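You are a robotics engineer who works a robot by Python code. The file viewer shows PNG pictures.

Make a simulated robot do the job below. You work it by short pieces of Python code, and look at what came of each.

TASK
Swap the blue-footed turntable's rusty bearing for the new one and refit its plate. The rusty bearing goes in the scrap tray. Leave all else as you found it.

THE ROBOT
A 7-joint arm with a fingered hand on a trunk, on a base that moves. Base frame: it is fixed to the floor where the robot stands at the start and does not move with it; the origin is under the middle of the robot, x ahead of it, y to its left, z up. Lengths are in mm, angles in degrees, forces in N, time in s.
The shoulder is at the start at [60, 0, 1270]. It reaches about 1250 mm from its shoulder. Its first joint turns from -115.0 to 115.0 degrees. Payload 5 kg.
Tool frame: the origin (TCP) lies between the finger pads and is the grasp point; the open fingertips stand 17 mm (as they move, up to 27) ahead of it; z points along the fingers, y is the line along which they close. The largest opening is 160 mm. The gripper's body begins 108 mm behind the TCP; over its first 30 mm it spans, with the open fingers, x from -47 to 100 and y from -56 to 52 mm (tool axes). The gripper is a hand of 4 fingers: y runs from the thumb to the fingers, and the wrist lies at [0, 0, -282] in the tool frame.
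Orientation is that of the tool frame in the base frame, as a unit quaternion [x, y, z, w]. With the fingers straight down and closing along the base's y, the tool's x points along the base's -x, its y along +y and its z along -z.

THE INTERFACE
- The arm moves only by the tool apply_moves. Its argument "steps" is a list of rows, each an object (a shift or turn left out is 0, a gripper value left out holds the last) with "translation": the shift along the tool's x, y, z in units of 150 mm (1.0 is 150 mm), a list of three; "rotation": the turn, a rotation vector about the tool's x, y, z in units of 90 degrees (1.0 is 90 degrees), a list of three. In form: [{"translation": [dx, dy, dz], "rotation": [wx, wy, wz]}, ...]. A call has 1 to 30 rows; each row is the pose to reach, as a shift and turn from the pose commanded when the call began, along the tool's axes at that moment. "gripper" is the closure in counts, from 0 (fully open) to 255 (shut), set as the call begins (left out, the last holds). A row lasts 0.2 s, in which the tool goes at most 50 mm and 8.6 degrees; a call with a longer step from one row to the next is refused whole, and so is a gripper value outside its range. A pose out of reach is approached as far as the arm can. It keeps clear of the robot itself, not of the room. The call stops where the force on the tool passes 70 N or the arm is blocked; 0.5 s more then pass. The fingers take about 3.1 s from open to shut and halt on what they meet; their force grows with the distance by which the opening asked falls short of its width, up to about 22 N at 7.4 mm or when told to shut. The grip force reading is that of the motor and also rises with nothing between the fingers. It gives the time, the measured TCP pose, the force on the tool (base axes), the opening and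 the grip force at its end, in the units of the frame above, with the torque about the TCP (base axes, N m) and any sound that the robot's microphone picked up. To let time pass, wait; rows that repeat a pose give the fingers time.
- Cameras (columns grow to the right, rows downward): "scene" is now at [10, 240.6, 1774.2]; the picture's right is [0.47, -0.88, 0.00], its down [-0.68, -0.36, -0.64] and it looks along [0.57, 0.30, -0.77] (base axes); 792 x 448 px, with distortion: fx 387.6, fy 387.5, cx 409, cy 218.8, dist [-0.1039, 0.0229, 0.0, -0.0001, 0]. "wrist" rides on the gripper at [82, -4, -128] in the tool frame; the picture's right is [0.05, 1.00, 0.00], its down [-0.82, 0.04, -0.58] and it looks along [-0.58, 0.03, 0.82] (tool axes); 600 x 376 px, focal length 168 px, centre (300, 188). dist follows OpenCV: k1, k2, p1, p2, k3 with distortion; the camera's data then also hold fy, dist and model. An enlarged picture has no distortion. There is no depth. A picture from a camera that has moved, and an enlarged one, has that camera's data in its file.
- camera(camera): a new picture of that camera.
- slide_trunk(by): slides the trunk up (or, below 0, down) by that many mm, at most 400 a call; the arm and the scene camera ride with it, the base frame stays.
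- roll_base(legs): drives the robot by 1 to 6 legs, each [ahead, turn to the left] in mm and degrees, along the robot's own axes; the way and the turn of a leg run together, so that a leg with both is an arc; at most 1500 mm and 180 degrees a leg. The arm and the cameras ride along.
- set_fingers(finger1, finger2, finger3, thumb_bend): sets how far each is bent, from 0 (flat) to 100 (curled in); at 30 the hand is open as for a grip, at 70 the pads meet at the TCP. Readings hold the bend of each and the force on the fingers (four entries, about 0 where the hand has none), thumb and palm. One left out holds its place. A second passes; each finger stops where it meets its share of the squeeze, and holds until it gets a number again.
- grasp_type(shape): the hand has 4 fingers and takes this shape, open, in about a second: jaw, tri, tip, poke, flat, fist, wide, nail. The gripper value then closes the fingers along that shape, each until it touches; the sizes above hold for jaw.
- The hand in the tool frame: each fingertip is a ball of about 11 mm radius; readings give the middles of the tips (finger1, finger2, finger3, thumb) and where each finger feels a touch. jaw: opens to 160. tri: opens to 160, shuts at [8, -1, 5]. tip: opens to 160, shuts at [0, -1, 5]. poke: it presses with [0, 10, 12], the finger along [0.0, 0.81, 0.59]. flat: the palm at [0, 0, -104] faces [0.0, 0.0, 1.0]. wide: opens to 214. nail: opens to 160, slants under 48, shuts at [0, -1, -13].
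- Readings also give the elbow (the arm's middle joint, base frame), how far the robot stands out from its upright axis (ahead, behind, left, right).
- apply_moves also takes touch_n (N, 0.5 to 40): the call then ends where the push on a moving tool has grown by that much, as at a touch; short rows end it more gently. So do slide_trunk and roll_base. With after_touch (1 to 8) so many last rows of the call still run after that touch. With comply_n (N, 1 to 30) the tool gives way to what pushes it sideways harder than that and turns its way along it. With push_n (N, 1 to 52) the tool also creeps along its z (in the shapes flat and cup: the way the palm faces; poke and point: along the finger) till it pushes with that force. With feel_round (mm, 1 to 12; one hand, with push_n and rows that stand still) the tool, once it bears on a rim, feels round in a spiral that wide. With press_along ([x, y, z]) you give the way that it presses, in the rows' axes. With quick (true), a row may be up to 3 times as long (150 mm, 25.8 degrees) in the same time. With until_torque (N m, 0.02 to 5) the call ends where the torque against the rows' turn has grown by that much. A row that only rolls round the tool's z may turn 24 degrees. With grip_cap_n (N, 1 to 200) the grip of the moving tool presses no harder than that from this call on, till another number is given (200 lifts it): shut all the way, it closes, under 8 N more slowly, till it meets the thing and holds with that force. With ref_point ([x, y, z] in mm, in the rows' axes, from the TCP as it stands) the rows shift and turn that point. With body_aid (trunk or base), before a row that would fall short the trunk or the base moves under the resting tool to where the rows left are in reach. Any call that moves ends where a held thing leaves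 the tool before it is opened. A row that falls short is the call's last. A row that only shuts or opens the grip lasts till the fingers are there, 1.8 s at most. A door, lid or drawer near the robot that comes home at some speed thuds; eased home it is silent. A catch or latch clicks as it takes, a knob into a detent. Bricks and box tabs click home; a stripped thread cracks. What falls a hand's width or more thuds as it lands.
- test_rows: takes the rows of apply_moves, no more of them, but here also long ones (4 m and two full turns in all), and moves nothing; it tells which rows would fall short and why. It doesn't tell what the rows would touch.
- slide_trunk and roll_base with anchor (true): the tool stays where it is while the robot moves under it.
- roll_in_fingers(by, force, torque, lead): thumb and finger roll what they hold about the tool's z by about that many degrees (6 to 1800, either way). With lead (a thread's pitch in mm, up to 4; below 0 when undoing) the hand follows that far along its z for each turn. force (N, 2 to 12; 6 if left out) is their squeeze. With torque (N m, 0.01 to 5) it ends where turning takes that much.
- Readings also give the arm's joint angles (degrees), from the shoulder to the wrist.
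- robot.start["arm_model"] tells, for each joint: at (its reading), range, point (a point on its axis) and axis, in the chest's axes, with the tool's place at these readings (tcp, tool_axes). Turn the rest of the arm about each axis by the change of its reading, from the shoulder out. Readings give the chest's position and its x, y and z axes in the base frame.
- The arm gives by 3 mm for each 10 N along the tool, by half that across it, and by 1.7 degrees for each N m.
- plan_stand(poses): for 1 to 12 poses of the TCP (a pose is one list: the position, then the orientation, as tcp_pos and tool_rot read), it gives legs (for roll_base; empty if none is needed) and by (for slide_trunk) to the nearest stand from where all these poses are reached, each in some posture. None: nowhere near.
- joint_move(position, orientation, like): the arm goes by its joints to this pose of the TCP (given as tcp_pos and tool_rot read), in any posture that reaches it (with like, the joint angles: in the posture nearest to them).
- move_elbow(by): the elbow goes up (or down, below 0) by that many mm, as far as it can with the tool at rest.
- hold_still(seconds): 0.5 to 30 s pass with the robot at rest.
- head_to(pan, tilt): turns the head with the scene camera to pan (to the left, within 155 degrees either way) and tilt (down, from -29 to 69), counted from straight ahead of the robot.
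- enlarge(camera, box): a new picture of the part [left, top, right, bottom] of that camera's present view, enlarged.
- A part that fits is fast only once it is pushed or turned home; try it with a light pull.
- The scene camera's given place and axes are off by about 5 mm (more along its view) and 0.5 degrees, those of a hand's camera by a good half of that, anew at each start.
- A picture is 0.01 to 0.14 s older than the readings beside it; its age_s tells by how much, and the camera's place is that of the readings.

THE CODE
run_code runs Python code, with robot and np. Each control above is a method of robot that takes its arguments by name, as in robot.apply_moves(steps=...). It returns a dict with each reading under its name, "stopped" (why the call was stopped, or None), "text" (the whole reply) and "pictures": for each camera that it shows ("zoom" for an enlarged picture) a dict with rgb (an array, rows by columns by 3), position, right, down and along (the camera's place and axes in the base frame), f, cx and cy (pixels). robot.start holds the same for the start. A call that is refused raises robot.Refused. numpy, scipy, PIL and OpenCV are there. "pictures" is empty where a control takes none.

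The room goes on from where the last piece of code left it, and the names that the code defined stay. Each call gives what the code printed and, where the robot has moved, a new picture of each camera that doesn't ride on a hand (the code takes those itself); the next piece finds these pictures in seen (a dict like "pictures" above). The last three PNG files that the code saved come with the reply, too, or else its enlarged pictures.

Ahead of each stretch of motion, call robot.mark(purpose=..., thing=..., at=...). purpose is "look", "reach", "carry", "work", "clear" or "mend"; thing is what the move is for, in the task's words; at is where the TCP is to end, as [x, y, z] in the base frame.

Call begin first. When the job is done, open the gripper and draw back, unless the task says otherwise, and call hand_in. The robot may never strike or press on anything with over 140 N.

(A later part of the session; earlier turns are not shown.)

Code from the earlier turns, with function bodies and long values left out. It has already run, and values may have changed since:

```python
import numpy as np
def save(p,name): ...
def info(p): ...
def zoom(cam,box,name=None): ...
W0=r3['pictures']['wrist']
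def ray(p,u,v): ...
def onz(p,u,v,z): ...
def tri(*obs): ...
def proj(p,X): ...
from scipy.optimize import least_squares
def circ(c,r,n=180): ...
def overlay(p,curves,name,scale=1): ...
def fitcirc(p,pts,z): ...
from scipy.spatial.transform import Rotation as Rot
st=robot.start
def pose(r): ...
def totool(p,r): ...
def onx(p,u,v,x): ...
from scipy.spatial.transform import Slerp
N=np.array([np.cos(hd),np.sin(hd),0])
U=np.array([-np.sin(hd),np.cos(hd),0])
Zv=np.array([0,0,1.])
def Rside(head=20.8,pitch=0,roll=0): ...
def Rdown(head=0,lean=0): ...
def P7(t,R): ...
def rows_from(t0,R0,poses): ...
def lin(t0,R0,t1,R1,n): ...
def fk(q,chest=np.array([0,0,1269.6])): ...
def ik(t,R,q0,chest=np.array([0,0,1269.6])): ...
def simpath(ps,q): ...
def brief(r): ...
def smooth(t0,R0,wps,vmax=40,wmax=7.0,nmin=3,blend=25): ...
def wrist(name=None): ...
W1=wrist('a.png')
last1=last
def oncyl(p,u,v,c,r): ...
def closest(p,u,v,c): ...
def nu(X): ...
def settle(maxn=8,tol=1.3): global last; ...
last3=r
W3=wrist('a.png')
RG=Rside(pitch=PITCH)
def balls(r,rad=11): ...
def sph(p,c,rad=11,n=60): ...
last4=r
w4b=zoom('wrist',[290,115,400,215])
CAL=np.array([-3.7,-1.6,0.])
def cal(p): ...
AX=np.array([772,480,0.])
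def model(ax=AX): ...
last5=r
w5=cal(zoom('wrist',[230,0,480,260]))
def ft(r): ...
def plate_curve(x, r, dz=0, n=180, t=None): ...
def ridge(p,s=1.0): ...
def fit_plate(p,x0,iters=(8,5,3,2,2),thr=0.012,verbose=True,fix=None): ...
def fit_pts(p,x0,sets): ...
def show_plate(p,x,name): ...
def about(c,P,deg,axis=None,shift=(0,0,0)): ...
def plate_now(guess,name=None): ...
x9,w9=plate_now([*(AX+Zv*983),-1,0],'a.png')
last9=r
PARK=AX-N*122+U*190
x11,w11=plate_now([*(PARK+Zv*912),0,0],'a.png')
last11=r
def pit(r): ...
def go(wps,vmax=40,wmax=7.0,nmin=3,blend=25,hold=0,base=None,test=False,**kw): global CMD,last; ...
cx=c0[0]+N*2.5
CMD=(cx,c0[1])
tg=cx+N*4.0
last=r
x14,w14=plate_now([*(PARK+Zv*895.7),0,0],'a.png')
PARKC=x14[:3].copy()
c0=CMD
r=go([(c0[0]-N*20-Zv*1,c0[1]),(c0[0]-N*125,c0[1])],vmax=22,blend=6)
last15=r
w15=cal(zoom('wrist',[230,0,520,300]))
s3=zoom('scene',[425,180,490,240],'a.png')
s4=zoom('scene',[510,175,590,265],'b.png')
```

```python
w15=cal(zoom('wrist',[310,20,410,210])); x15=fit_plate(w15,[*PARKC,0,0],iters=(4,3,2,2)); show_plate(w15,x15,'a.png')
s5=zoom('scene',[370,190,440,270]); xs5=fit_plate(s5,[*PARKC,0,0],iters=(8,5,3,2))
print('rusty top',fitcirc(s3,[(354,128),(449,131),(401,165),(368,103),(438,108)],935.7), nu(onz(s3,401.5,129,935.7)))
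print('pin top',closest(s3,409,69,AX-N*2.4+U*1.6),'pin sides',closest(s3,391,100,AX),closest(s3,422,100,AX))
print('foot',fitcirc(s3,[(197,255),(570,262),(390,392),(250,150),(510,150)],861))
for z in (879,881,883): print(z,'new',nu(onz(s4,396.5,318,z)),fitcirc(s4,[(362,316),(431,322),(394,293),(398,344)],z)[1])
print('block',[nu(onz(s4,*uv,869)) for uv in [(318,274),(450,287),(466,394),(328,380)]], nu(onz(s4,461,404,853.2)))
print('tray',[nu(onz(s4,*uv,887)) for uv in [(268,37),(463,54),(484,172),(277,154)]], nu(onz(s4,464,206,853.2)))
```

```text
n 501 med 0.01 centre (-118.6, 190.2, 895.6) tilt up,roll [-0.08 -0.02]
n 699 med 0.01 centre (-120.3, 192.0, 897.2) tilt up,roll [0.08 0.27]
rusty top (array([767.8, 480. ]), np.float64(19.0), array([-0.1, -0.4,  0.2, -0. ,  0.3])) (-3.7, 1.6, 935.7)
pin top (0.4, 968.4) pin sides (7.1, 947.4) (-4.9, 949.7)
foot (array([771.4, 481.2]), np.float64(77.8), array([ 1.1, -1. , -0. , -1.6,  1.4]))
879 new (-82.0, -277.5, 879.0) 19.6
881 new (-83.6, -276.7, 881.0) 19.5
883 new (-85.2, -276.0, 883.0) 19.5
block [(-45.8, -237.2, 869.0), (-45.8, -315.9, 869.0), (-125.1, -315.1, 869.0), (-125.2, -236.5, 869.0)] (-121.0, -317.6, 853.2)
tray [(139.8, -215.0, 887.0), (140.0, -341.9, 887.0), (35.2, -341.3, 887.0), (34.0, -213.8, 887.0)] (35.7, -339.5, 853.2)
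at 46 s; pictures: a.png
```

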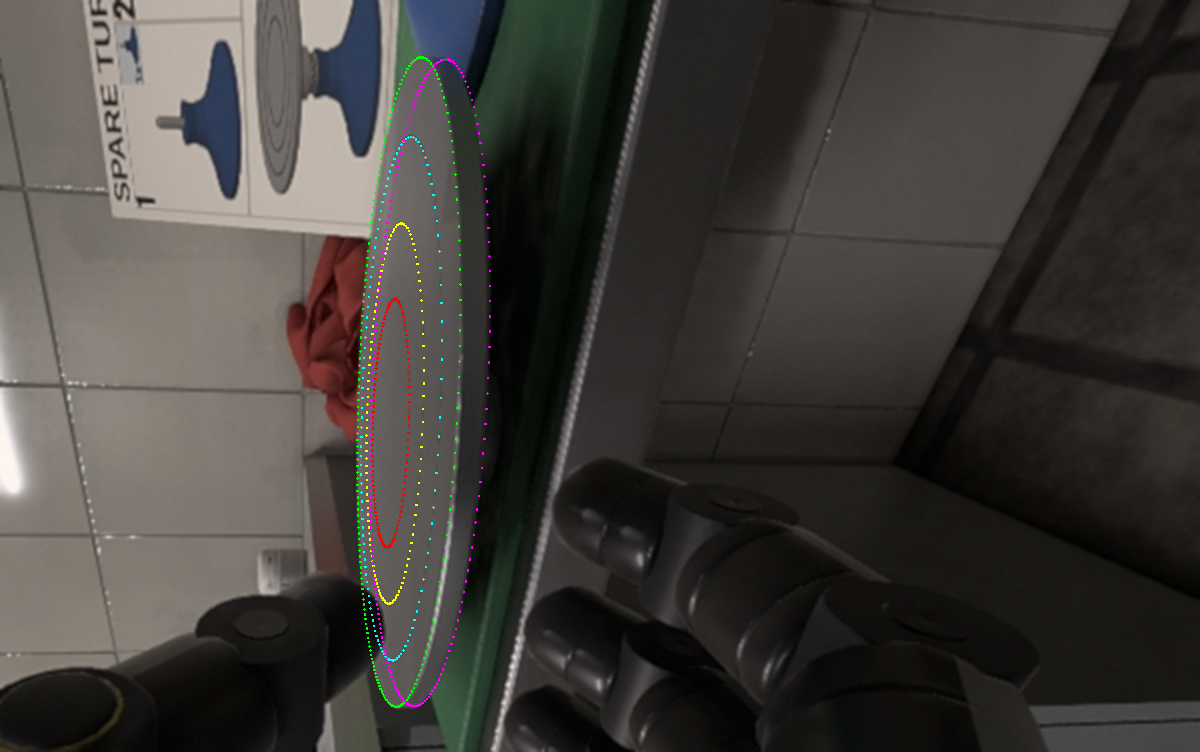

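```python
RD=Rdown(20.8)
HP=np.array([[x,y,z] for x in(-50,0,50) for y,z in[(135,-20),(135,5),(100,17),(0,17),(-106,17),(-106,-30),(90,-60),(-90,-60),(57,-167),(-57,-167),(55,-300),(-55,-300)]]+[[100,0,-108],[100,0,-150]],float)
def clear(ps,plate=None):
    out=[]
    for t,R in ps:
        P=t+HP@R.T; n=(P-AX)@N; u=(P-AX)@U; z=P[:,2]
        def box(dr,dz): return np.where((dr<=0)&(dz<=0),np.maximum(dr,dz),np.hypot(np.maximum(dr,0),np.maximum(dz,0))).min()
        pl=PARKC if plate is None else plate
        out.append([box(-177-n,z-853),box(np.linalg.norm(P[:,:2]-pl[:2],axis=1)-120,z-pl[2]),box(np.hypot(n,u)-20,z-969)])
    return np.array(out).min(0).round(0)
def mid(Ra,Rb,s): return Slerp([0,1],Rot.from_matrix([Ra,Rb]))(s).as_matrix()
wpsA=[(AX-N*270+U*150+Zv*1020,mid(RG,RD,0.35)),(AX-N*90+U*50+Zv*1040,mid(RG,RD,0.8)),(AX+Zv*1003,RD)]
ps=smooth(*CMD,wpsA,40,7.5,3,50); print(len(ps),clear(ps))
print(go(wpsA,wmax=7.5,blend=50,test=True)['text'])
qq=simpath(ps[::3]+[ps[-1]],last['joint angles'])
```

```text
18 [103.  40.  17.]
every row is in reach
fingertips at the last pose, as now bent (base frame): [[727.0, 514.0, 996.0], [755.0, 524.0, 997.0], [783.0, 536.0, 996.0], [775.0, 472.0, 1000.0]]
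[439. 555. 927.] [ -73.   67.    3.  119. -126.   88.    4.] 0.0 [ 199.  455. 1427.]
[453. 539. 974.] [ -66.   55.   10.  121. -116.   76.    3.] 0.0 [ 231.  399. 1519.]
[ 481.  523. 1019.] [ -56.   45.   16.  119. -101.   61.   -3.] 0.0 [ 260.  323. 1596.]
[ 563.  510. 1029.] [-43.  42.  20. 109. -83.  48. -18.] 0.0 [ 315.  261. 1613.]
[ 648.  498. 1037.] [-29.  46.  27.  95. -59.  48. -39.] 0.0 [ 389.  202. 1589.]
[ 740.  485. 1015.] [-18.  58.  35.  74. -41.  58. -54.] 0.0 [ 473.  160. 1504.]
[ 772.  480. 1003.] [-16.  63.  36.  64. -37.  63. -58.] 0.0 [ 496.  154. 1463.]
at 46 s; pictures: scene
```

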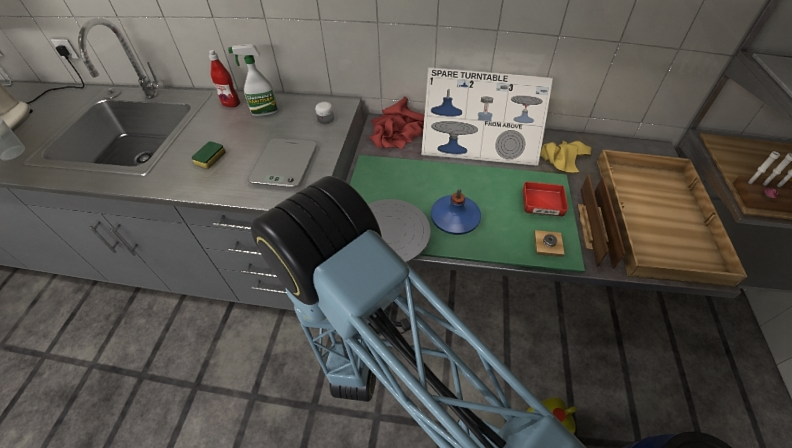

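```python
robot.mark(purpose='reach',thing='rusty bearing',at=[float(a) for a in AX+Zv*938])
r=robot.grasp_type(shape='tip'); last=r
r=go(wpsA,wmax=7.5,blend=50,gripper=155); brief(r); print(r['chest position'])
last16=r
W16=cal(wrist())
def foot(ax=AX): return [circ(ax+Zv*935.7,19),circ(ax+Zv*923.7,21.5),circ(ax+Zv*968.4,3),circ(ax+Zv*861,78,360)]
overlay(W16,foot()+[np.vstack([sph(W16,c) for c in balls(r)])],'a.png',2)
w16=cal(zoom('wrist',[230,100,380,250]))
overlay(w16,foot()+[np.vstack([sph(w16,c) for c in balls(r)])],'b.png',2)
print([nu(c) for c in balls(r)])
```

```text
stopped: None
  time 50.7
  tcp_pos [771.8, 479.9, 1002.1]
  tool_rot [-0.181, 0.983, 0.001, 0.0]
  wrist_force [0.6, -0.2, 0.0]
  wrist_torque [0.03, -0.04, -0.02]
  grip_width 63.2
  grasp_force 0.0
  bend [1.0, 54.0, 1.0, 54.0]
  finger forces [0.0, 0.0, 0.1, 0.1, 0.0, 0.0]
  fingertips [[30.0, 125.4, -14.1], [0.0, 41.9, 6.1], [-29.7, 125.6, -15.2], [0.1, -45.1, 3.8]]
  joint angles [-16.0, 63.3, 36.8, 64.5, -36.7, 63.1, -57.7]
  * joints allow a turn about the tool's z of [270.0, -120.0]
[-0.7, -0.4, 1268.0]
[(-30.4, 125.3, 1016.4), (-0.3, 41.9, 996.1), (29.3, 125.6, 1017.6), (-0.3, -45.1, 998.2)]
at 51 s; pictures: scene, a.png, b.png
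```

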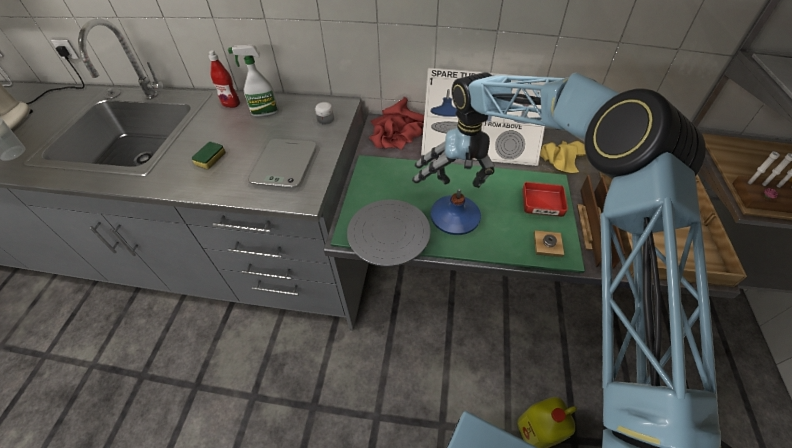

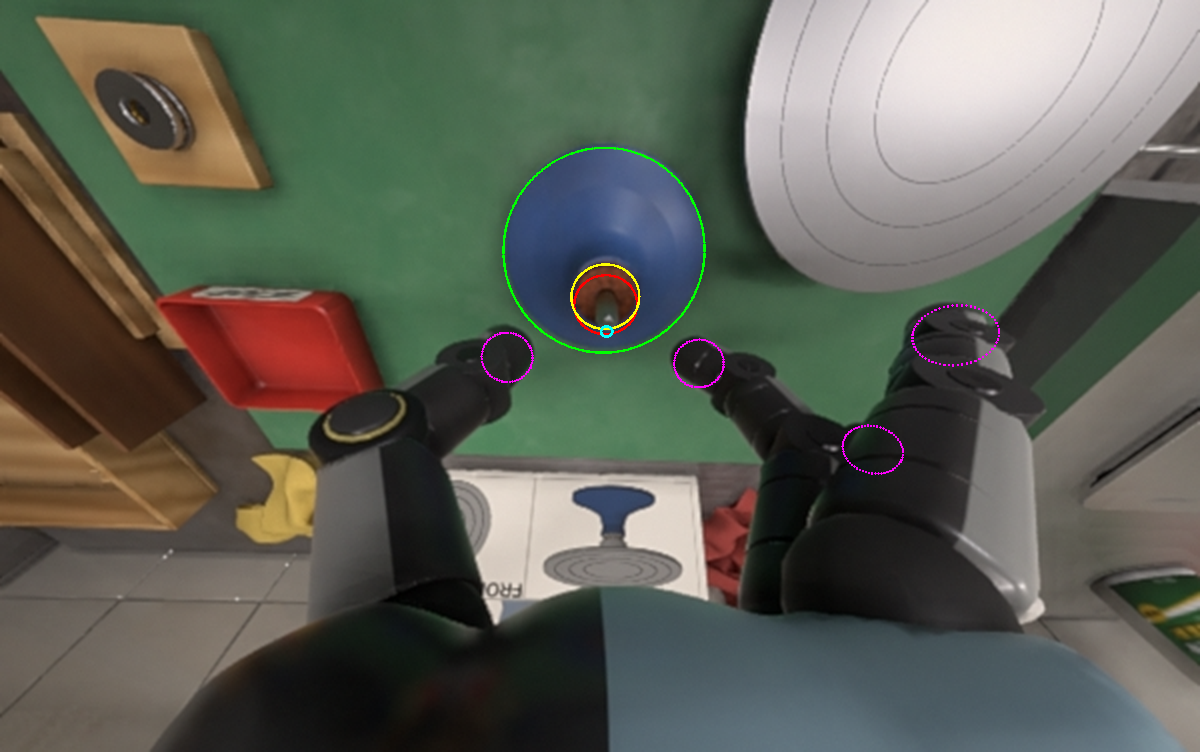

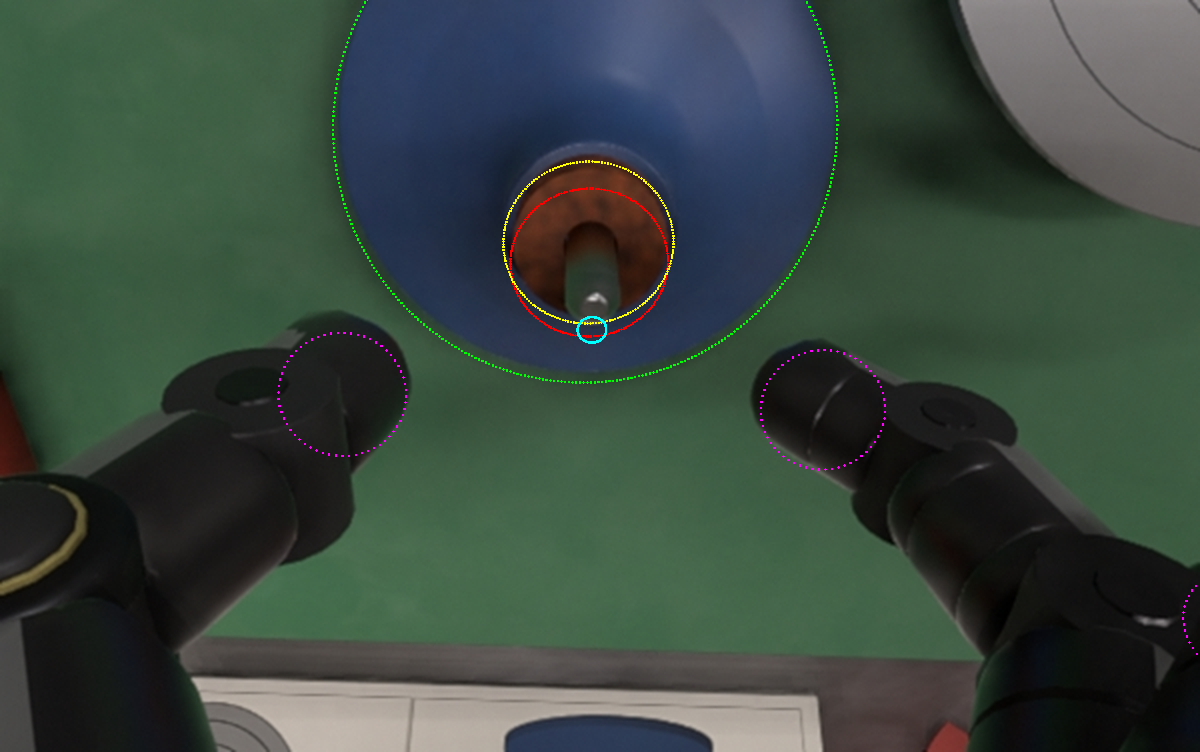

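```python
def uncal(p):
    q=dict(p); q['position']=np.array(p['position'])-(CAL[0]*np.array(p['right'])+CAL[1]*np.array(p['down'])+CAL[2]*np.array(p['along'])); return q
for p,rr in [(W0,st),(W1,last1),(W3,last3),(w4b,last4),(uncal(w5),last5),(uncal(w9),last9),(uncal(w11),last11),(uncal(w15),last15),(uncal(w16),last16)]:
    q=totool(p,rr); print(q['position'].round(1),q['along'].round(4),q['right'].round(4))
w16z=zoom('wrist',[270,120,335,185],'a.png'); s6=zoom('scene',[410,135,505,215],'b.png'); print(info(w16z))
w16n=zoom('wrist',[10,0,150,105],'c.png')
```

```text
[  80.6   -4.5 -126.5] [-0.5756  0.0298  0.8172] [ 5.080e-02  9.988e-01 -6.000e-04]
[  81.8   -4.  -126.7] [-0.5766  0.03    0.8165] [0.0538 0.9985 0.0012]
[  81.6   -4.1 -126.9] [-0.5748  0.0301  0.8177] [0.054  0.9985 0.0012]
[  81.    -2.6 -127.8] [-0.5782  0.0287  0.8154] [0.051  0.9986 0.0011]
[  82.    -3.5 -125.5] [-0.5778  0.0276  0.8157] [0.052  0.9986 0.0029]
[  82.7   -4.1 -127.5] [-0.5752  0.0291  0.8175] [0.0534 0.9985 0.0019]
[  82.3   -3.7 -129.7] [-0.5768  0.0315  0.8163] [ 0.0518  0.9986 -0.0021]
[  82.1   -4.5 -126.1] [-0.5751  0.031   0.8174] [ 5.220e-02  9.986e-01 -9.000e-04]
[  81.    -4.6 -124.9] [-0.5752  0.0329  0.8174] [ 0.0548  0.9985 -0.0016]
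{'position': array([ 697.8,  446.5, 1127. ]), 'right': array([-0.4069,  0.9135,  0.0035]), 'down': array([0.7472, 0.3306, 0.5766]), 'along': array([ 0.5255,  0.2372, -0.8171]), 'f': 971.3, 'cx': 285.5, 'cy': 393.4, 'age_s': 0.08}
at 51 s; pictures: a.png, b.png, c.png
```

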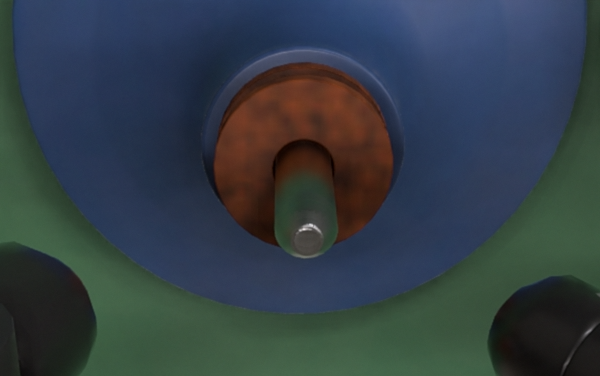

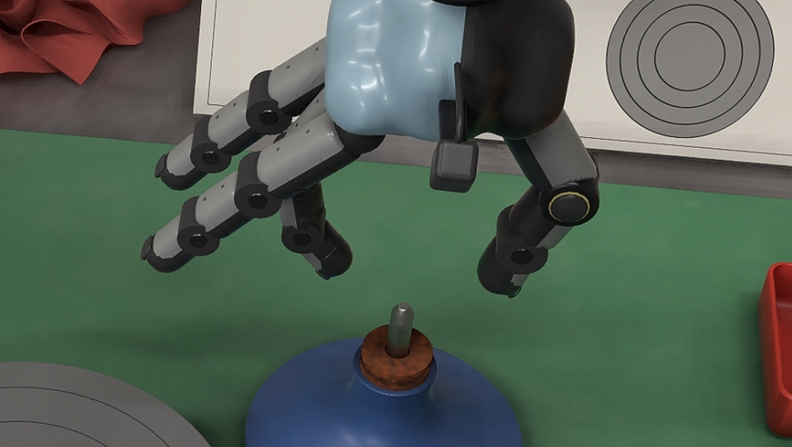

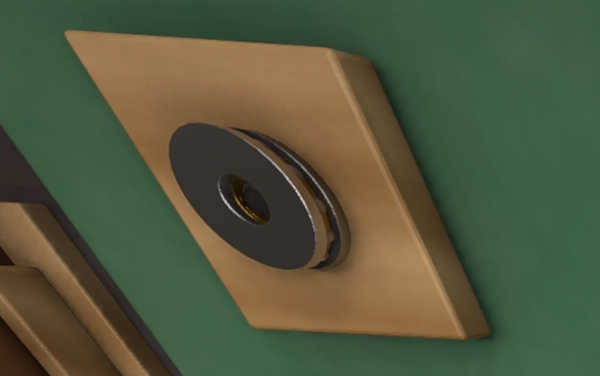

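```python
al=np.array([-0.576,0.030,0.8168]);al/=np.linalg.norm(al);ri=np.array([0.0525,0.9986,0.0003]);ri-=al*(al@ri);ri/=np.linalg.norm(ri);dn=np.cross(al,ri)
CP=np.array([81.8,-4,-127.5])
def tcam(p,cp=None):
    q=dict(p);q.update(position=CPC if cp is None else cp,right=ri,down=dn,along=al);return q
obs=[(w4b,678,255,[30,42.4,6.3]),(w4b,622,487,[0,42.6,6]),(w4b,572,664,[-30,42.4,6.3]),(w4b,325,525,[0,5.3,-7.4]),(w16,338,384,[0,-45,4]),(w16,812,400,[0,42.3,6])]
def res(d): return np.concatenate([proj(tcam(p,CP+d),X)[0]*2-np.array([u,v]) for p,u,v,X in obs]+[d*1.5])
s=least_squares(res,np.zeros(3));print(s.x.round(1),s.fun.round(1));CPC=CP+s.x
def wcam(p,r=None,cmd=None):
    r=last if r is None else r
    t,R=pose(r)
    # average the TCP reading with the one implied by the picture's own camera data
    R2=np.stack([p['right'],p['down'],p['along']],1)@np.stack([ri,dn,al],1).T
    Rm=Rot.from_matrix([R,R2]).mean().as_matrix(); t2=np.array(p['position'])-Rm@CP; tm=(t+t2)/2
    q=dict(p);q.update(position=tm+Rm@CPC,right=Rm@ri,down=Rm@dn,along=Rm@al);return q
q=wcam(w16z,last16)
print('rusty',fitcirc(q,[(214,170),(394,165),(304,79),(240,105),(370,107),(250,233),(360,231)],935.7), 'hole',fitcirc(q,[(273,168),(334,168),(303,139)],935.7))
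print('foot top',fitcirc(q,[(202,150),(404,145),(303,46),(232,76),(375,74)],923.7))
print('pin top',nu(onz(q,308,238,968.4)), tri((q,308,238),(s6,402,305)), tri((q,304,166),(s6,398,350)))
qn=wcam(w16n,last16); b=tri((qn,241,199),(s4,396.5,318)); print('new',b,nu(b[0]))
for z in(878,880,882): print(z,fitcirc(qn,[(169,150),(195,123),(314,235),(292,269),(260,160),(215,227)],z))
print(tri((qn,66,31),(s4,466,394)),tri((qn,328,48),(s4,328,380)),tri((qn,463,338),(s4,318,274)))
```

```text
[-0.3 -2.4  0.5] [-1.4 -1.7 -1.4 -3.5 -0.3  1.7  1.1  6.4  1.2 -2.1  0.7 -2.5 -0.4 -3.5
  0.7]
rusty (array([768.5, 480.3]), np.float64(18.7), array([ 0. ,  0.1,  0. ,  0. , -0.1, -0.1,  0.1])) hole (array([768.4, 480.1]), np.float64(6.3), array([ 0., -0., -0.]))
foot top (array([768.8, 480.5]), np.float64(22.0), array([ 0.1, -0. ,  0. , -0.1,  0. ]))
pin top (-3.4, 1.6, 968.4) (array([766.8, 480.3, 971.5]), [0.7, 0.7]) (array([767.3, 479.8, 937.4]), [0.1, 0.1])
new (array([796.2, 191.2, 877.1]), [0.5, 0.5]) (-79.9, -278.6, 877.1)
878 (array([796.4, 192.4]), np.float64(18.0), array([ 0.6,  0.9,  0.5,  0.7, -1.5, -1.2]))
880 (array([795.6, 194.4]), np.float64(17.8), array([ 0.6,  0.8,  0.5,  0.7, -1.5, -1.2]))
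882 (array([794.8, 196.4]), np.float64(17.7), array([ 0.6,  0.8,  0.5,  0.6, -1.5, -1.2]))
(array([773.6, 139.9, 861.9]), [0.6, 0.6]) (array([745. , 213.7, 862.9]), [1.0, 1.0]) (array([818.9, 241.8, 863.6]), [0.6, 0.6])
at 51 s; pictures: none, as the robot has not moved
```

```python
PIN=np.array([768.4,480.2,0])
r=go([(PIN+Zv*985,RD),(PIN+Zv*939,RD)],vmax=14,blend=8,gripper=172); brief(r)
wq=wcam(zoom('wrist',[245,130,365,230]))
overlay(wq,foot(PIN)[:3]+[np.vstack([sph(wq,c) for c in balls(r)])],'a.png',2)
s7=zoom('scene',[430,170,490,215],'b.png')
print([nu(c) for c in balls(r)])
```

```text
stopped: None
  time 52.5
  tcp_pos [768.9, 481.8, 939.8]
  tool_rot [-0.182, 0.983, 0.0, 0.0]
  wrist_force [1.0, -0.3, -0.2]
  wrist_torque [0.03, -0.02, -0.02]
  grip_width 51.4
  grasp_force 0.1
  bend [2.0, 57.0, 2.0, 57.0]
  finger forces [0.0, 0.0, 0.1, 0.0, 0.0, 0.0]
  fingertips [[29.7, 124.4, -15.4], [0.5, 36.5, 5.8], [-29.7, 125.6, -15.2], [0.4, -38.0, 3.8]]
  joint angles [-17.0, 67.0, 34.8, 64.7, -37.8, 58.8, -56.9]
  * joints allow a turn about the tool's z of [270.0, -120.0]
[(-32.3, 127.1, 955.2), (-2.9, 39.3, 934.0), (27.0, 128.5, 955.0), (-2.5, -35.2, 936.0)]
at 52 s; pictures: scene, a.png, b.png
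```

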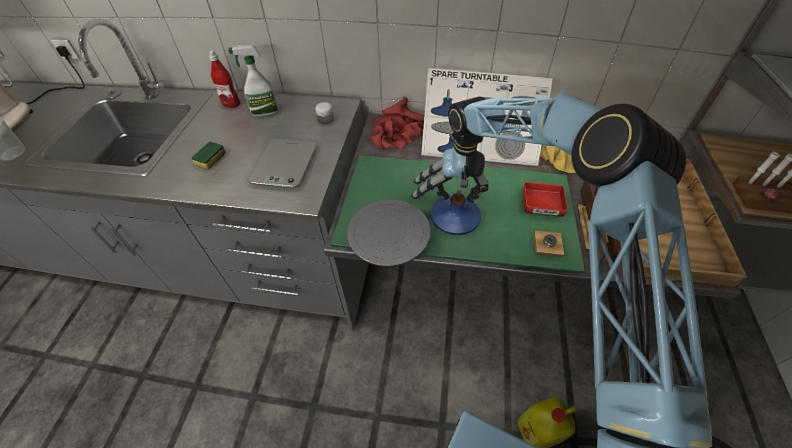

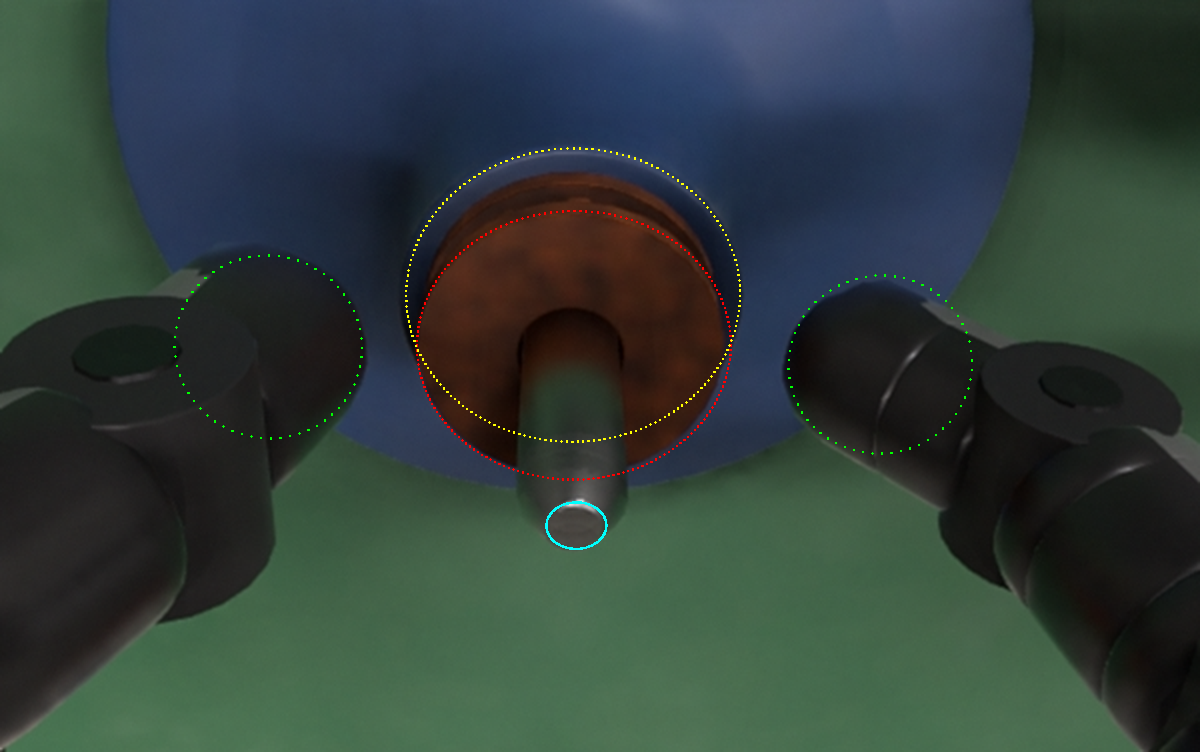

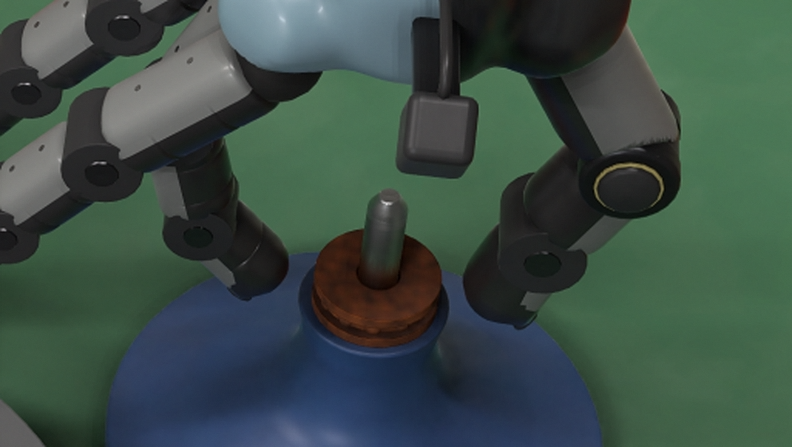

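```python
r=go([(PIN+Zv*937.8,RD)],vmax=2,hold=4,gripper=255,grip_cap_n=12); brief(r); print(ft(r))
wq=wcam(zoom('wrist',[245,130,365,230])); save(wq,'a.png')
```

```text
stopped: None
  time 55.1
  tcp_pos [768.4, 480.6, 938.4]
  tool_rot [-0.182, 0.983, 0.0, 0.001]
  wrist_force [2.1, -0.6, 0.8]
  wrist_torque [-0.02, -0.05, -0.02]
  grip_width 33.1
  grasp_force 11.7
  bend [27.0, 62.0, 26.0, 62.0]
  finger forces [0.0, 10.6, 0.0, 0.1, 11.3, 0.0]
  fingertips [[29.5, 96.0, 3.4], [-0.3, 27.1, 6.0], [-30.1, 95.7, 4.5], [-0.7, -29.4, 4.3]]
  joint angles [-17.0, 67.0, 34.8, 64.9, -37.9, 58.6, -56.8]
  * mean force [1.35, 0.06, 0.81]
  * touch [None, [0.1, 19.4, 5.4], None, [0.1, -19.3, 4.7]]
  * joints allow a turn about the tool's z of [270.0, -120.0]
('F n,u,z', array([ 1.28, -0.42,  0.81]), 'M n,-u,z', array([-0.04,  0.04, -0.02]))
at 55 s; pictures: scene, a.png
```

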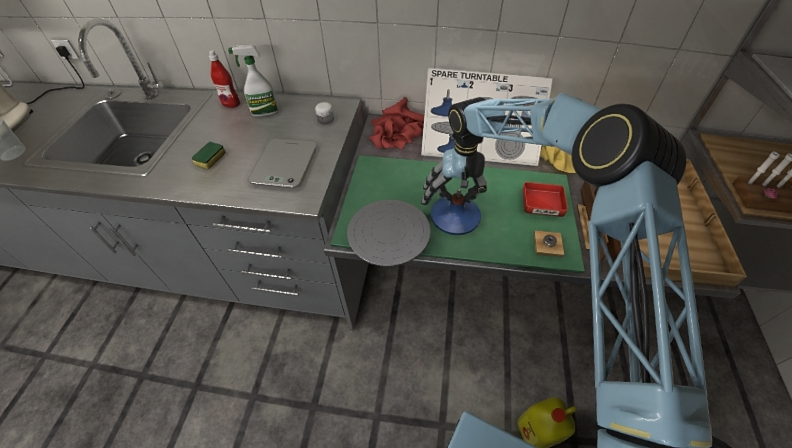

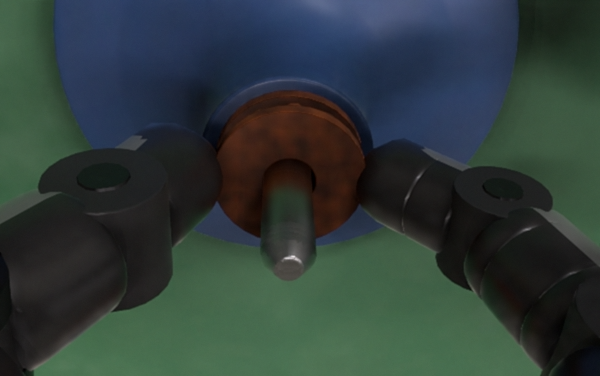

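```python
TRAY=AX+N*88-U*278
robot.mark(purpose='carry',thing='rusty bearing',at=[float(a) for a in TRAY+Zv*878])
r=go([(PIN+N*0.4+Zv*945,RD),(PIN+N*0.4+Zv*996,RD)],vmax=5,blend=2,touch_n=8); brief(r); print(ft(r))
wq=wcam(zoom('wrist',[245,130,365,230])); save(wq,'a.png'); last17=r
W17=wcam(wrist('b.png'))
```

```text
stopped: None
  time 58.3
  tcp_pos [768.8, 480.6, 995.8]
  tool_rot [-0.181, 0.983, 0.001, 0.001]
  wrist_force [-0.3, -0.7, 0.1]
  wrist_torque [0.01, 0.0, -0.01]
  grip_width 33.1
  grasp_force 12.4
  bend [27.0, 62.0, 26.0, 62.0]
  finger forces [0.0, 10.6, 0.1, 0.0, 10.7, 0.0]
  fingertips [[29.5, 96.0, 3.4], [-0.3, 27.1, 6.0], [-29.7, 96.0, 4.8], [-0.7, -29.4, 4.3]]
  joint angles [-16.0, 63.5, 36.8, 65.1, -37.1, 62.4, -57.2]
  * touch [None, [-0.1, 18.6, 5.9], None, [1.4, -18.2, 5.3]]
  * joints allow a turn about the tool's z of [270.0, -120.0]
('F n,u,z', array([-0.53, -0.55,  0.1 ]), 'M n,-u,z', array([ 0.01,  0.  , -0.01]))
at 58 s; pictures: scene, a.png, b.png
```

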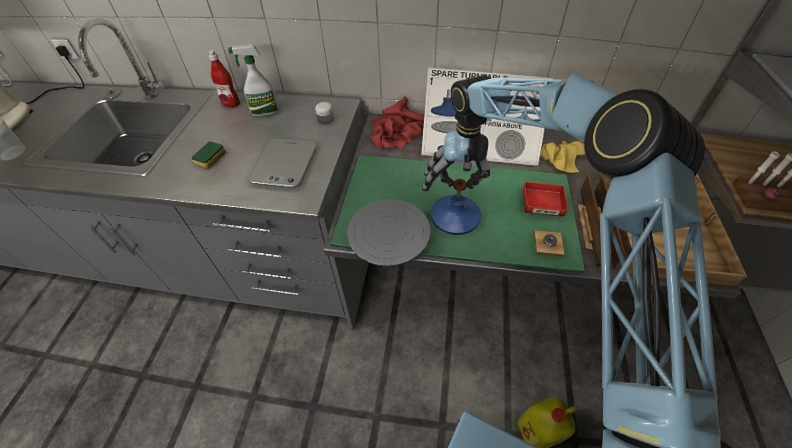

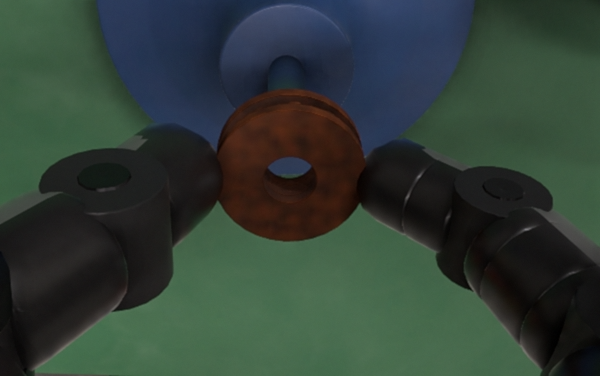

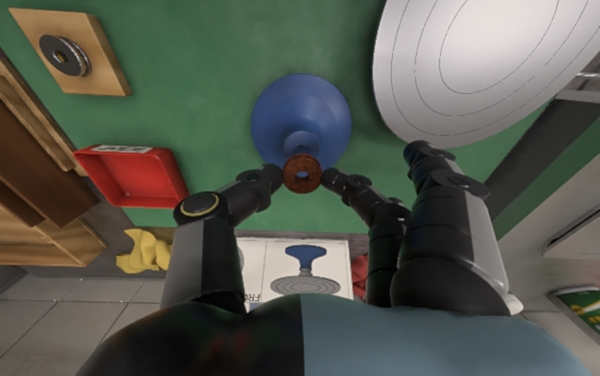

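```python
wt=wcam(zoom('wrist',[0,100,200,230]),last17); save(wt,'a.png')
s8=zoom('scene',[515,170,625,275],'b.png')
print('board base',[nu(onz(s4,*uv,850)) for uv in [(548,77),(610,372)]], 'rack',[nu(onz(s4,*uv,852)) for uv in [(535,146),(579,366)]])
```

```text
board base [(164.0, -412.8, 850.0), (-83.7, -410.3, 850.0)] rack [(95.8, -393.2, 852.0), (-83.1, -391.7, 852.0)]
at 58 s; pictures: a.png, b.png
```

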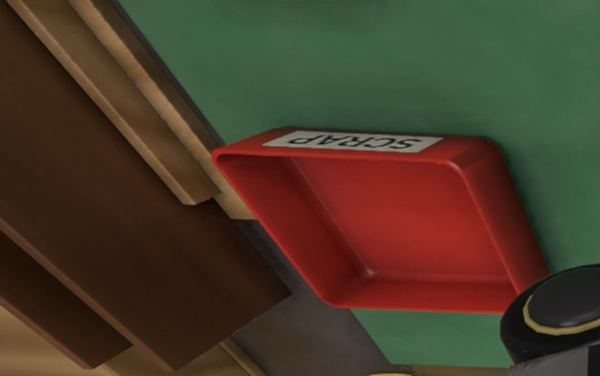

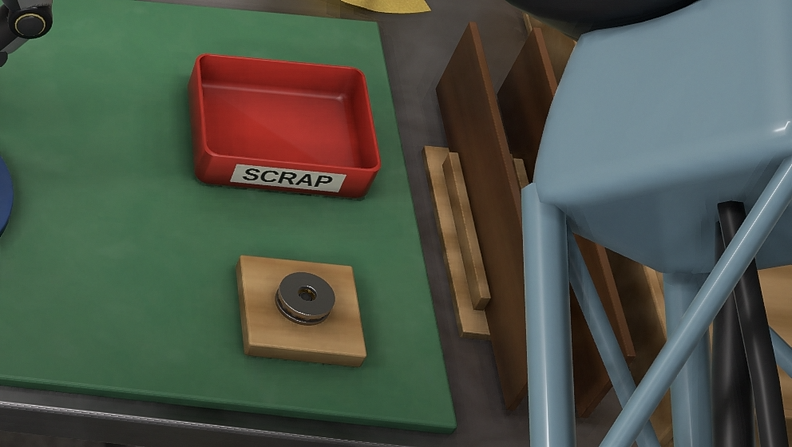

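```python
for nm,a,b in [('tray near right',(213,155),(380,170)),('far right',(330,307),(364,68)),('near left',(452,161),(209,154)),('floor far right',(371,274),(341,98)),('board top far',(175,371),(471,24)),('board bottom far',(291,294),(436,92))]:
    X,e=tri((wt,*a),(s8,*b)); print(nm,nu(X),e)
# capsule model of the hand (tool frame), shut on the bearing and opened by 12 mm
def caps(o):
    C=[]
    def link(pts,x,rs):
        for (a,b),rr in zip(zip(pts[:-1],pts[1:]),rs):
            for s in np.linspace(0,1,8): C.append([x,a[0]+(b[0]-a[0])*s,a[1]+(b[1]-a[1])*s,rr])
    link([(27+o,6),(48+o,-8),(62+o*.6,-52),(41,-111)],0,[11.5,14,17])
    link([(-29-o,4),(-34-o,-22),(-58-o*.6,-57),(-33,-111)],0,[14,16,19])
    for x in(-30,30): link([(96,4),(91,-19),(75,-58),(41,-111)],x,[11.5,14,17])
    return np.array(C)
HC=np.vstack([caps(0),caps(6)])
def tray_clear(t,R,c=(88,-279),h=(54,65),top=886):
    P=t+HC[:,:3]@R.T; n=(P-AX)@N-c[0];u=(P-AX)@U-c[1]
    q=np.abs(np.c_[n,u])-(np.array(h)-8); sd=np.linalg.norm(np.maximum(q,0),axis=1)+np.minimum(q.max(1),0)-8
    d=np.maximum(np.abs(sd+1.5)-1.5,0)
    return (np.hypot(d,np.maximum(P[:,2]-top,0))-HC[:,3]).min()
for z in (875,878,882,886):
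    for yaw in (-40,-30,-20,0,20,30,40):
        R=Rdown(20.8+yaw); best=max((tray_clear(AX+N*n+U*u+Zv*z,R),n,u) for n in range(60,120,3) for u in range(-310,-250,2))
        print(z,yaw,np.round(best,1),end=' | ')
    print()
```

```text
tray near right (38.1, -342.0, 884.0) [0.6, 0.6]
far right (145.0, -344.0, 883.8) [0.0, 0.0]
near left (33.8, -216.0, 887.8) [0.0, 0.0]
floor far right (135.4, -332.7, 859.2) [0.7, 0.7]
board top far (167.3, -416.5, 920.1) [1.0, 1.0]
board bottom far (166.1, -414.9, 847.1) [1.9, 1.9]
875 -40 [   5.5   84.  -282. ] | 875 -30 [   7.1   90.  -286. ] | 875 -20 [   3.   96. -286.] | 875 0 [   0.9  105.  -288. ] | 875 20 [   3.   81. -286.] | 875 30 [   6.1   87.  -286. ] | 875 40 [   6.5   93.  -284. ] | 
878 -40 [   6.2   84.  -282. ] | 878 -30 [   7.7   90.  -286. ] | 878 -20 [   3.8   96.  -286. ] | 878 0 [   1.4  102.  -288. ] | 878 20 [   3.8   81.  -286. ] | 878 30 [   7.5   87.  -286. ] | 878 40 [   7.2   93.  -284. ] | 
882 -40 [   6.7   84.  -282. ] | 882 -30 [   8.4   90.  -286. ] | 882 -20 [   4.7   96.  -286. ] | 882 0 [   2.2  105.  -288. ] | 882 20 [   4.7   78.  -286. ] | 882 30 [   8.6   87.  -286. ] | 882 40 [   7.7   93.  -284. ] | 
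886 -40 [   7.8   84.  -282. ] | 886 -30 [   9.4   90.  -286. ] | 886 -20 [   5.9   96.  -286. ] | 886 0 [   3.   96. -286.] | 886 20 [   5.9   78.  -286. ] | 886 30 [   9.1   87.  -286. ] | 886 40 [   8.7   93.  -284. ] |
at 58 s; pictures: none, as the robot has not moved
```

```python
RT=Rdown(20.8-30); TP=AX+N*91.5-U*286.5
robot.mark(purpose='carry',thing='rusty bearing',at=[float(a) for a in TP+Zv*876])
wps=[(PIN+(TP-PIN)*0.25+Zv*1002,mid(RD,RT,.25)),(PIN+(TP-PIN)*0.95+Zv*965,RT),(TP+Zv*915,RT)]
print(go(wps+[(TP+Zv*874,RT)],vmax=35,test=True)['text'])
r=go(wps,vmax=35,blend=25); brief(r); print(r['chest position']); last18=r
def rrect(c,h,z,rad=8):
    P=[]
    for sx,sy,a0 in[(1,1,0),(-1,1,90),(-1,-1,180),(1,-1,270)]:
        for a in np.radians(np.linspace(a0,a0+90,6)): P.append([c[0]+sx*(h[0]-rad)+rad*np.cos(a),c[1]+sy*(h[1]-rad)+rad*np.sin(a)])
    P=np.array(P+[P[0]]);Q=np.vstack([np.linspace(a,b,max(2,int(np.linalg.norm(b-a)/2))) for a,b in zip(P[:-1],P[1:])])
    return AX+np.outer(Q[:,0],N)+np.outer(Q[:,1],U)+Zv*z
w18=wcam(zoom('wrist',[170,30,440,260]))
overlay(w18,[rrect((89.5,-279.5),(54,65),886),rrect((89.5,-279.5),(51,62),856)],'a.png',2)
```

```text
every row is in reach
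fingertips at the last pose, as now bent (base frame): [[945.0, 344.0, 869.0], [964.0, 272.0, 867.0], [1004.0, 335.0, 868.0], [955.0, 216.0, 869.0]]
stopped: None
  time 61.1
  tcp_pos [958.6, 244.4, 913.7]
  tool_rot [0.08, 0.997, 0.001, 0.0]
  wrist_force [-0.3, 0.2, -1.7]
  wrist_torque [0.0, 0.01, 0.01]
  grip_width 33.0
  grasp_force 11.9
  bend [27.0, 62.0, 26.0, 62.0]
  finger forces [0.1, 10.5, 0.0, 0.0, 10.4, 0.0]
  fingertips [[29.5, 96.0, 3.4], [-0.3, 27.1, 6.0], [-29.7, 96.0, 4.8], [-0.7, -29.4, 4.3]]
  joint angles [-6.4, 78.2, 29.1, 38.5, -30.8, 68.2, -55.5]
  * touch [None, [-0.2, 19.3, 5.9], None, [0.8, -18.2, 5.7]]
  * joints allow a turn about the tool's z of [240.0, -120.0]
[-0.1, -0.7, 1266.4]
at 61 s; pictures: scene, a.png
```

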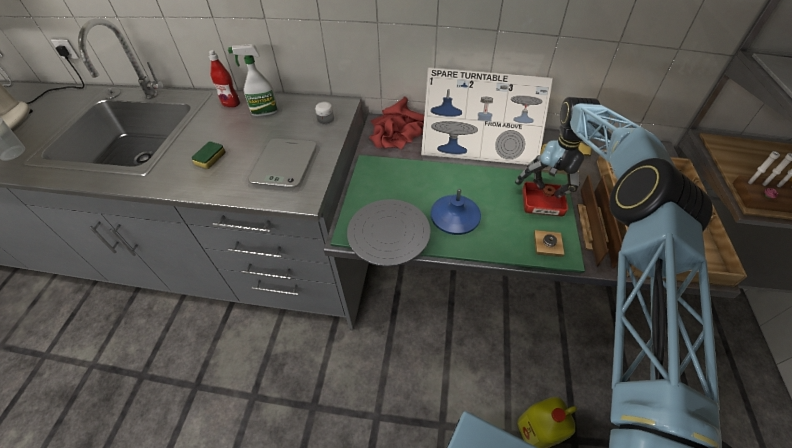

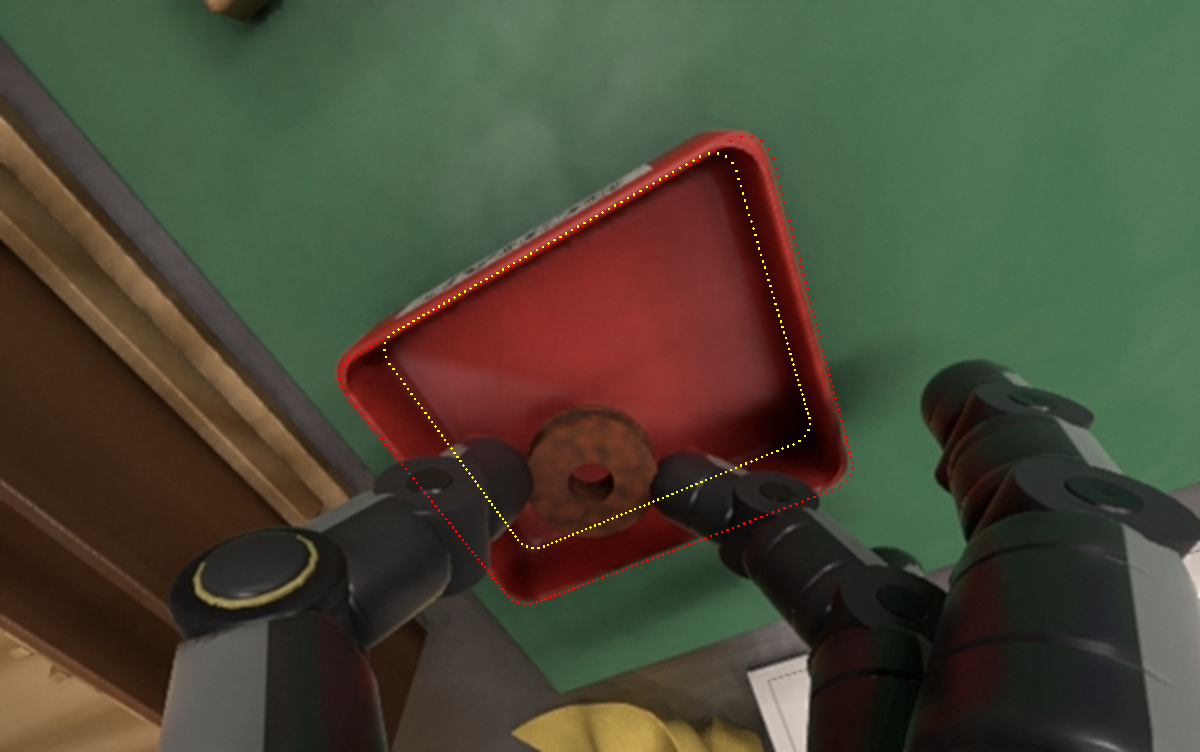

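```python
r=go([(TP-U*0.5+Zv*875,RT)],vmax=5,touch_n=4); brief(r)
NEW=AX-N*80.3-U*278
robot.mark(purpose='clear',thing='rusty bearing',at=[float(a) for a in TP+Zv*925])
r=robot.apply_moves(steps=[dict(translation=[0,0,0])]*2,gripper=180); last=r; brief(r)
w19=wcam(zoom('wrist',[170,30,440,260],'a.png'))
```

```text
stopped: None
  time 63.7
  tcp_pos [958.4, 244.9, 874.2]
  tool_rot [0.08, 0.997, 0.0, 0.0]
  wrist_force [-0.3, 0.0, 0.7]
  wrist_torque [-0.08, 0.0, -0.01]
  grip_width 32.9
  grasp_force 12.3
  bend [27.0, 62.0, 26.0, 62.0]
  finger forces [0.0, 10.5, 0.0, 0.0, 12.2, 0.0]
  fingertips [[29.5, 96.0, 3.4], [-0.3, 27.1, 6.0], [-29.7, 96.0, 4.8], [-0.7, -29.4, 4.3]]
  joint angles [-6.4, 81.4, 30.2, 36.8, -32.8, 66.9, -55.4]
  * touch [None, [0.3, 18.8, 5.7], None, [-0.3, -21.2, 6.5]]
  * joints allow a turn about the tool's z of [240.0, -120.0]
stopped: None
  time 65.4
  tcp_pos [959.6, 244.8, 873.9]
  tool_rot [0.079, 0.997, 0.001, 0.0]
  wrist_force [-0.2, -0.1, 0.1]
  wrist_torque [-0.04, -0.03, 0.0]
  grip_width 41.8
  grasp_force 0.0
  bend [7.0, 63.0, 5.0, 59.0]
  finger forces [0.0, 1.3, 0.0, 0.0, 1.0, 0.0]
  fingertips [[29.4, 119.6, -9.5], [-0.1, 26.4, 4.4], [-30.5, 119.8, -11.2], [0.6, -33.2, 2.6]]
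  joint angles [-6.4, 81.4, 30.3, 36.8, -32.7, 66.9, -55.4]
  * mean force [0.01, 0.17, 1.16]
  * touch [None, [0.0, 16.9, 6.1], None, [1.7, -20.6, 5.9]]
  * joints allow a turn about the tool's z of [240.0, -120.0]
at 65 s; pictures: scene, a.png
```

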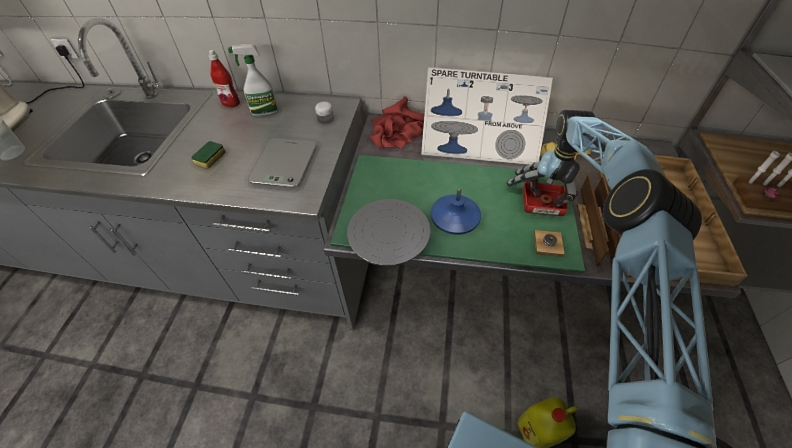

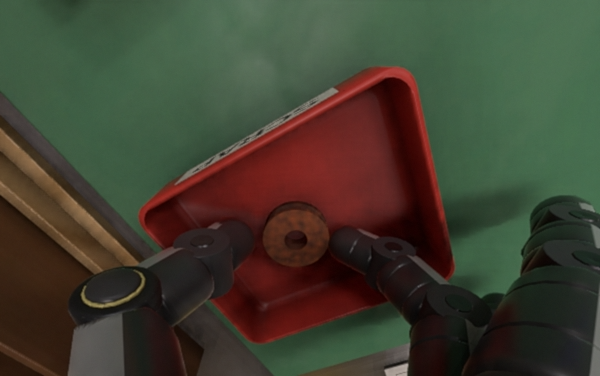

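```python
robot.mark(purpose='reach',thing='new bearing',at=[float(a) for a in NEW+Zv*884])
wps=[(TP+Zv*935,RT),(NEW+(TP-NEW)*0.1+Zv*940,RT),(NEW+Zv*915,RT)]
r=go(wps,vmax=25,blend=18,gripper=176); brief(r); last20=r
w20=wcam(zoom('wrist',[245,105,365,205]));save(w20,'a.png')
overlay(w20,[circ(NEW+Zv*877.5,18.7),circ(NEW+Zv*877.5,6.3),circ(NEW+Zv*865.5,18.7),np.vstack([sph(w20,c) for c in balls(r)])],'b.png',2)
s9=zoom('scene',[510,170,600,265],'c.png')
```

```text
stopped: None
  time 68.3
  tcp_pos [796.0, 191.9, 913.9]
  tool_rot [0.079, 0.997, 0.001, 0.0]
  wrist_force [0.1, 0.2, 0.9]
  wrist_torque [-0.03, -0.01, 0.0]
  grip_width 49.0
  grasp_force 0.0
  bend [2.0, 57.0, 2.0, 58.0]
  finger forces [0.0, 0.1, 0.0, 0.0, 0.0, 0.0]
  fingertips [[30.2, 123.7, -13.7], [-0.4, 34.7, 6.4], [-29.9, 124.8, -15.4], [-0.1, -36.4, 3.7]]
  joint angles [3.7, 58.5, 28.5, 85.6, -35.0, 45.0, -42.4]
  * joints allow a turn about the tool's z of [280.0, -150.0]
at 68 s; pictures: scene, a.png, b.png, c.png
```

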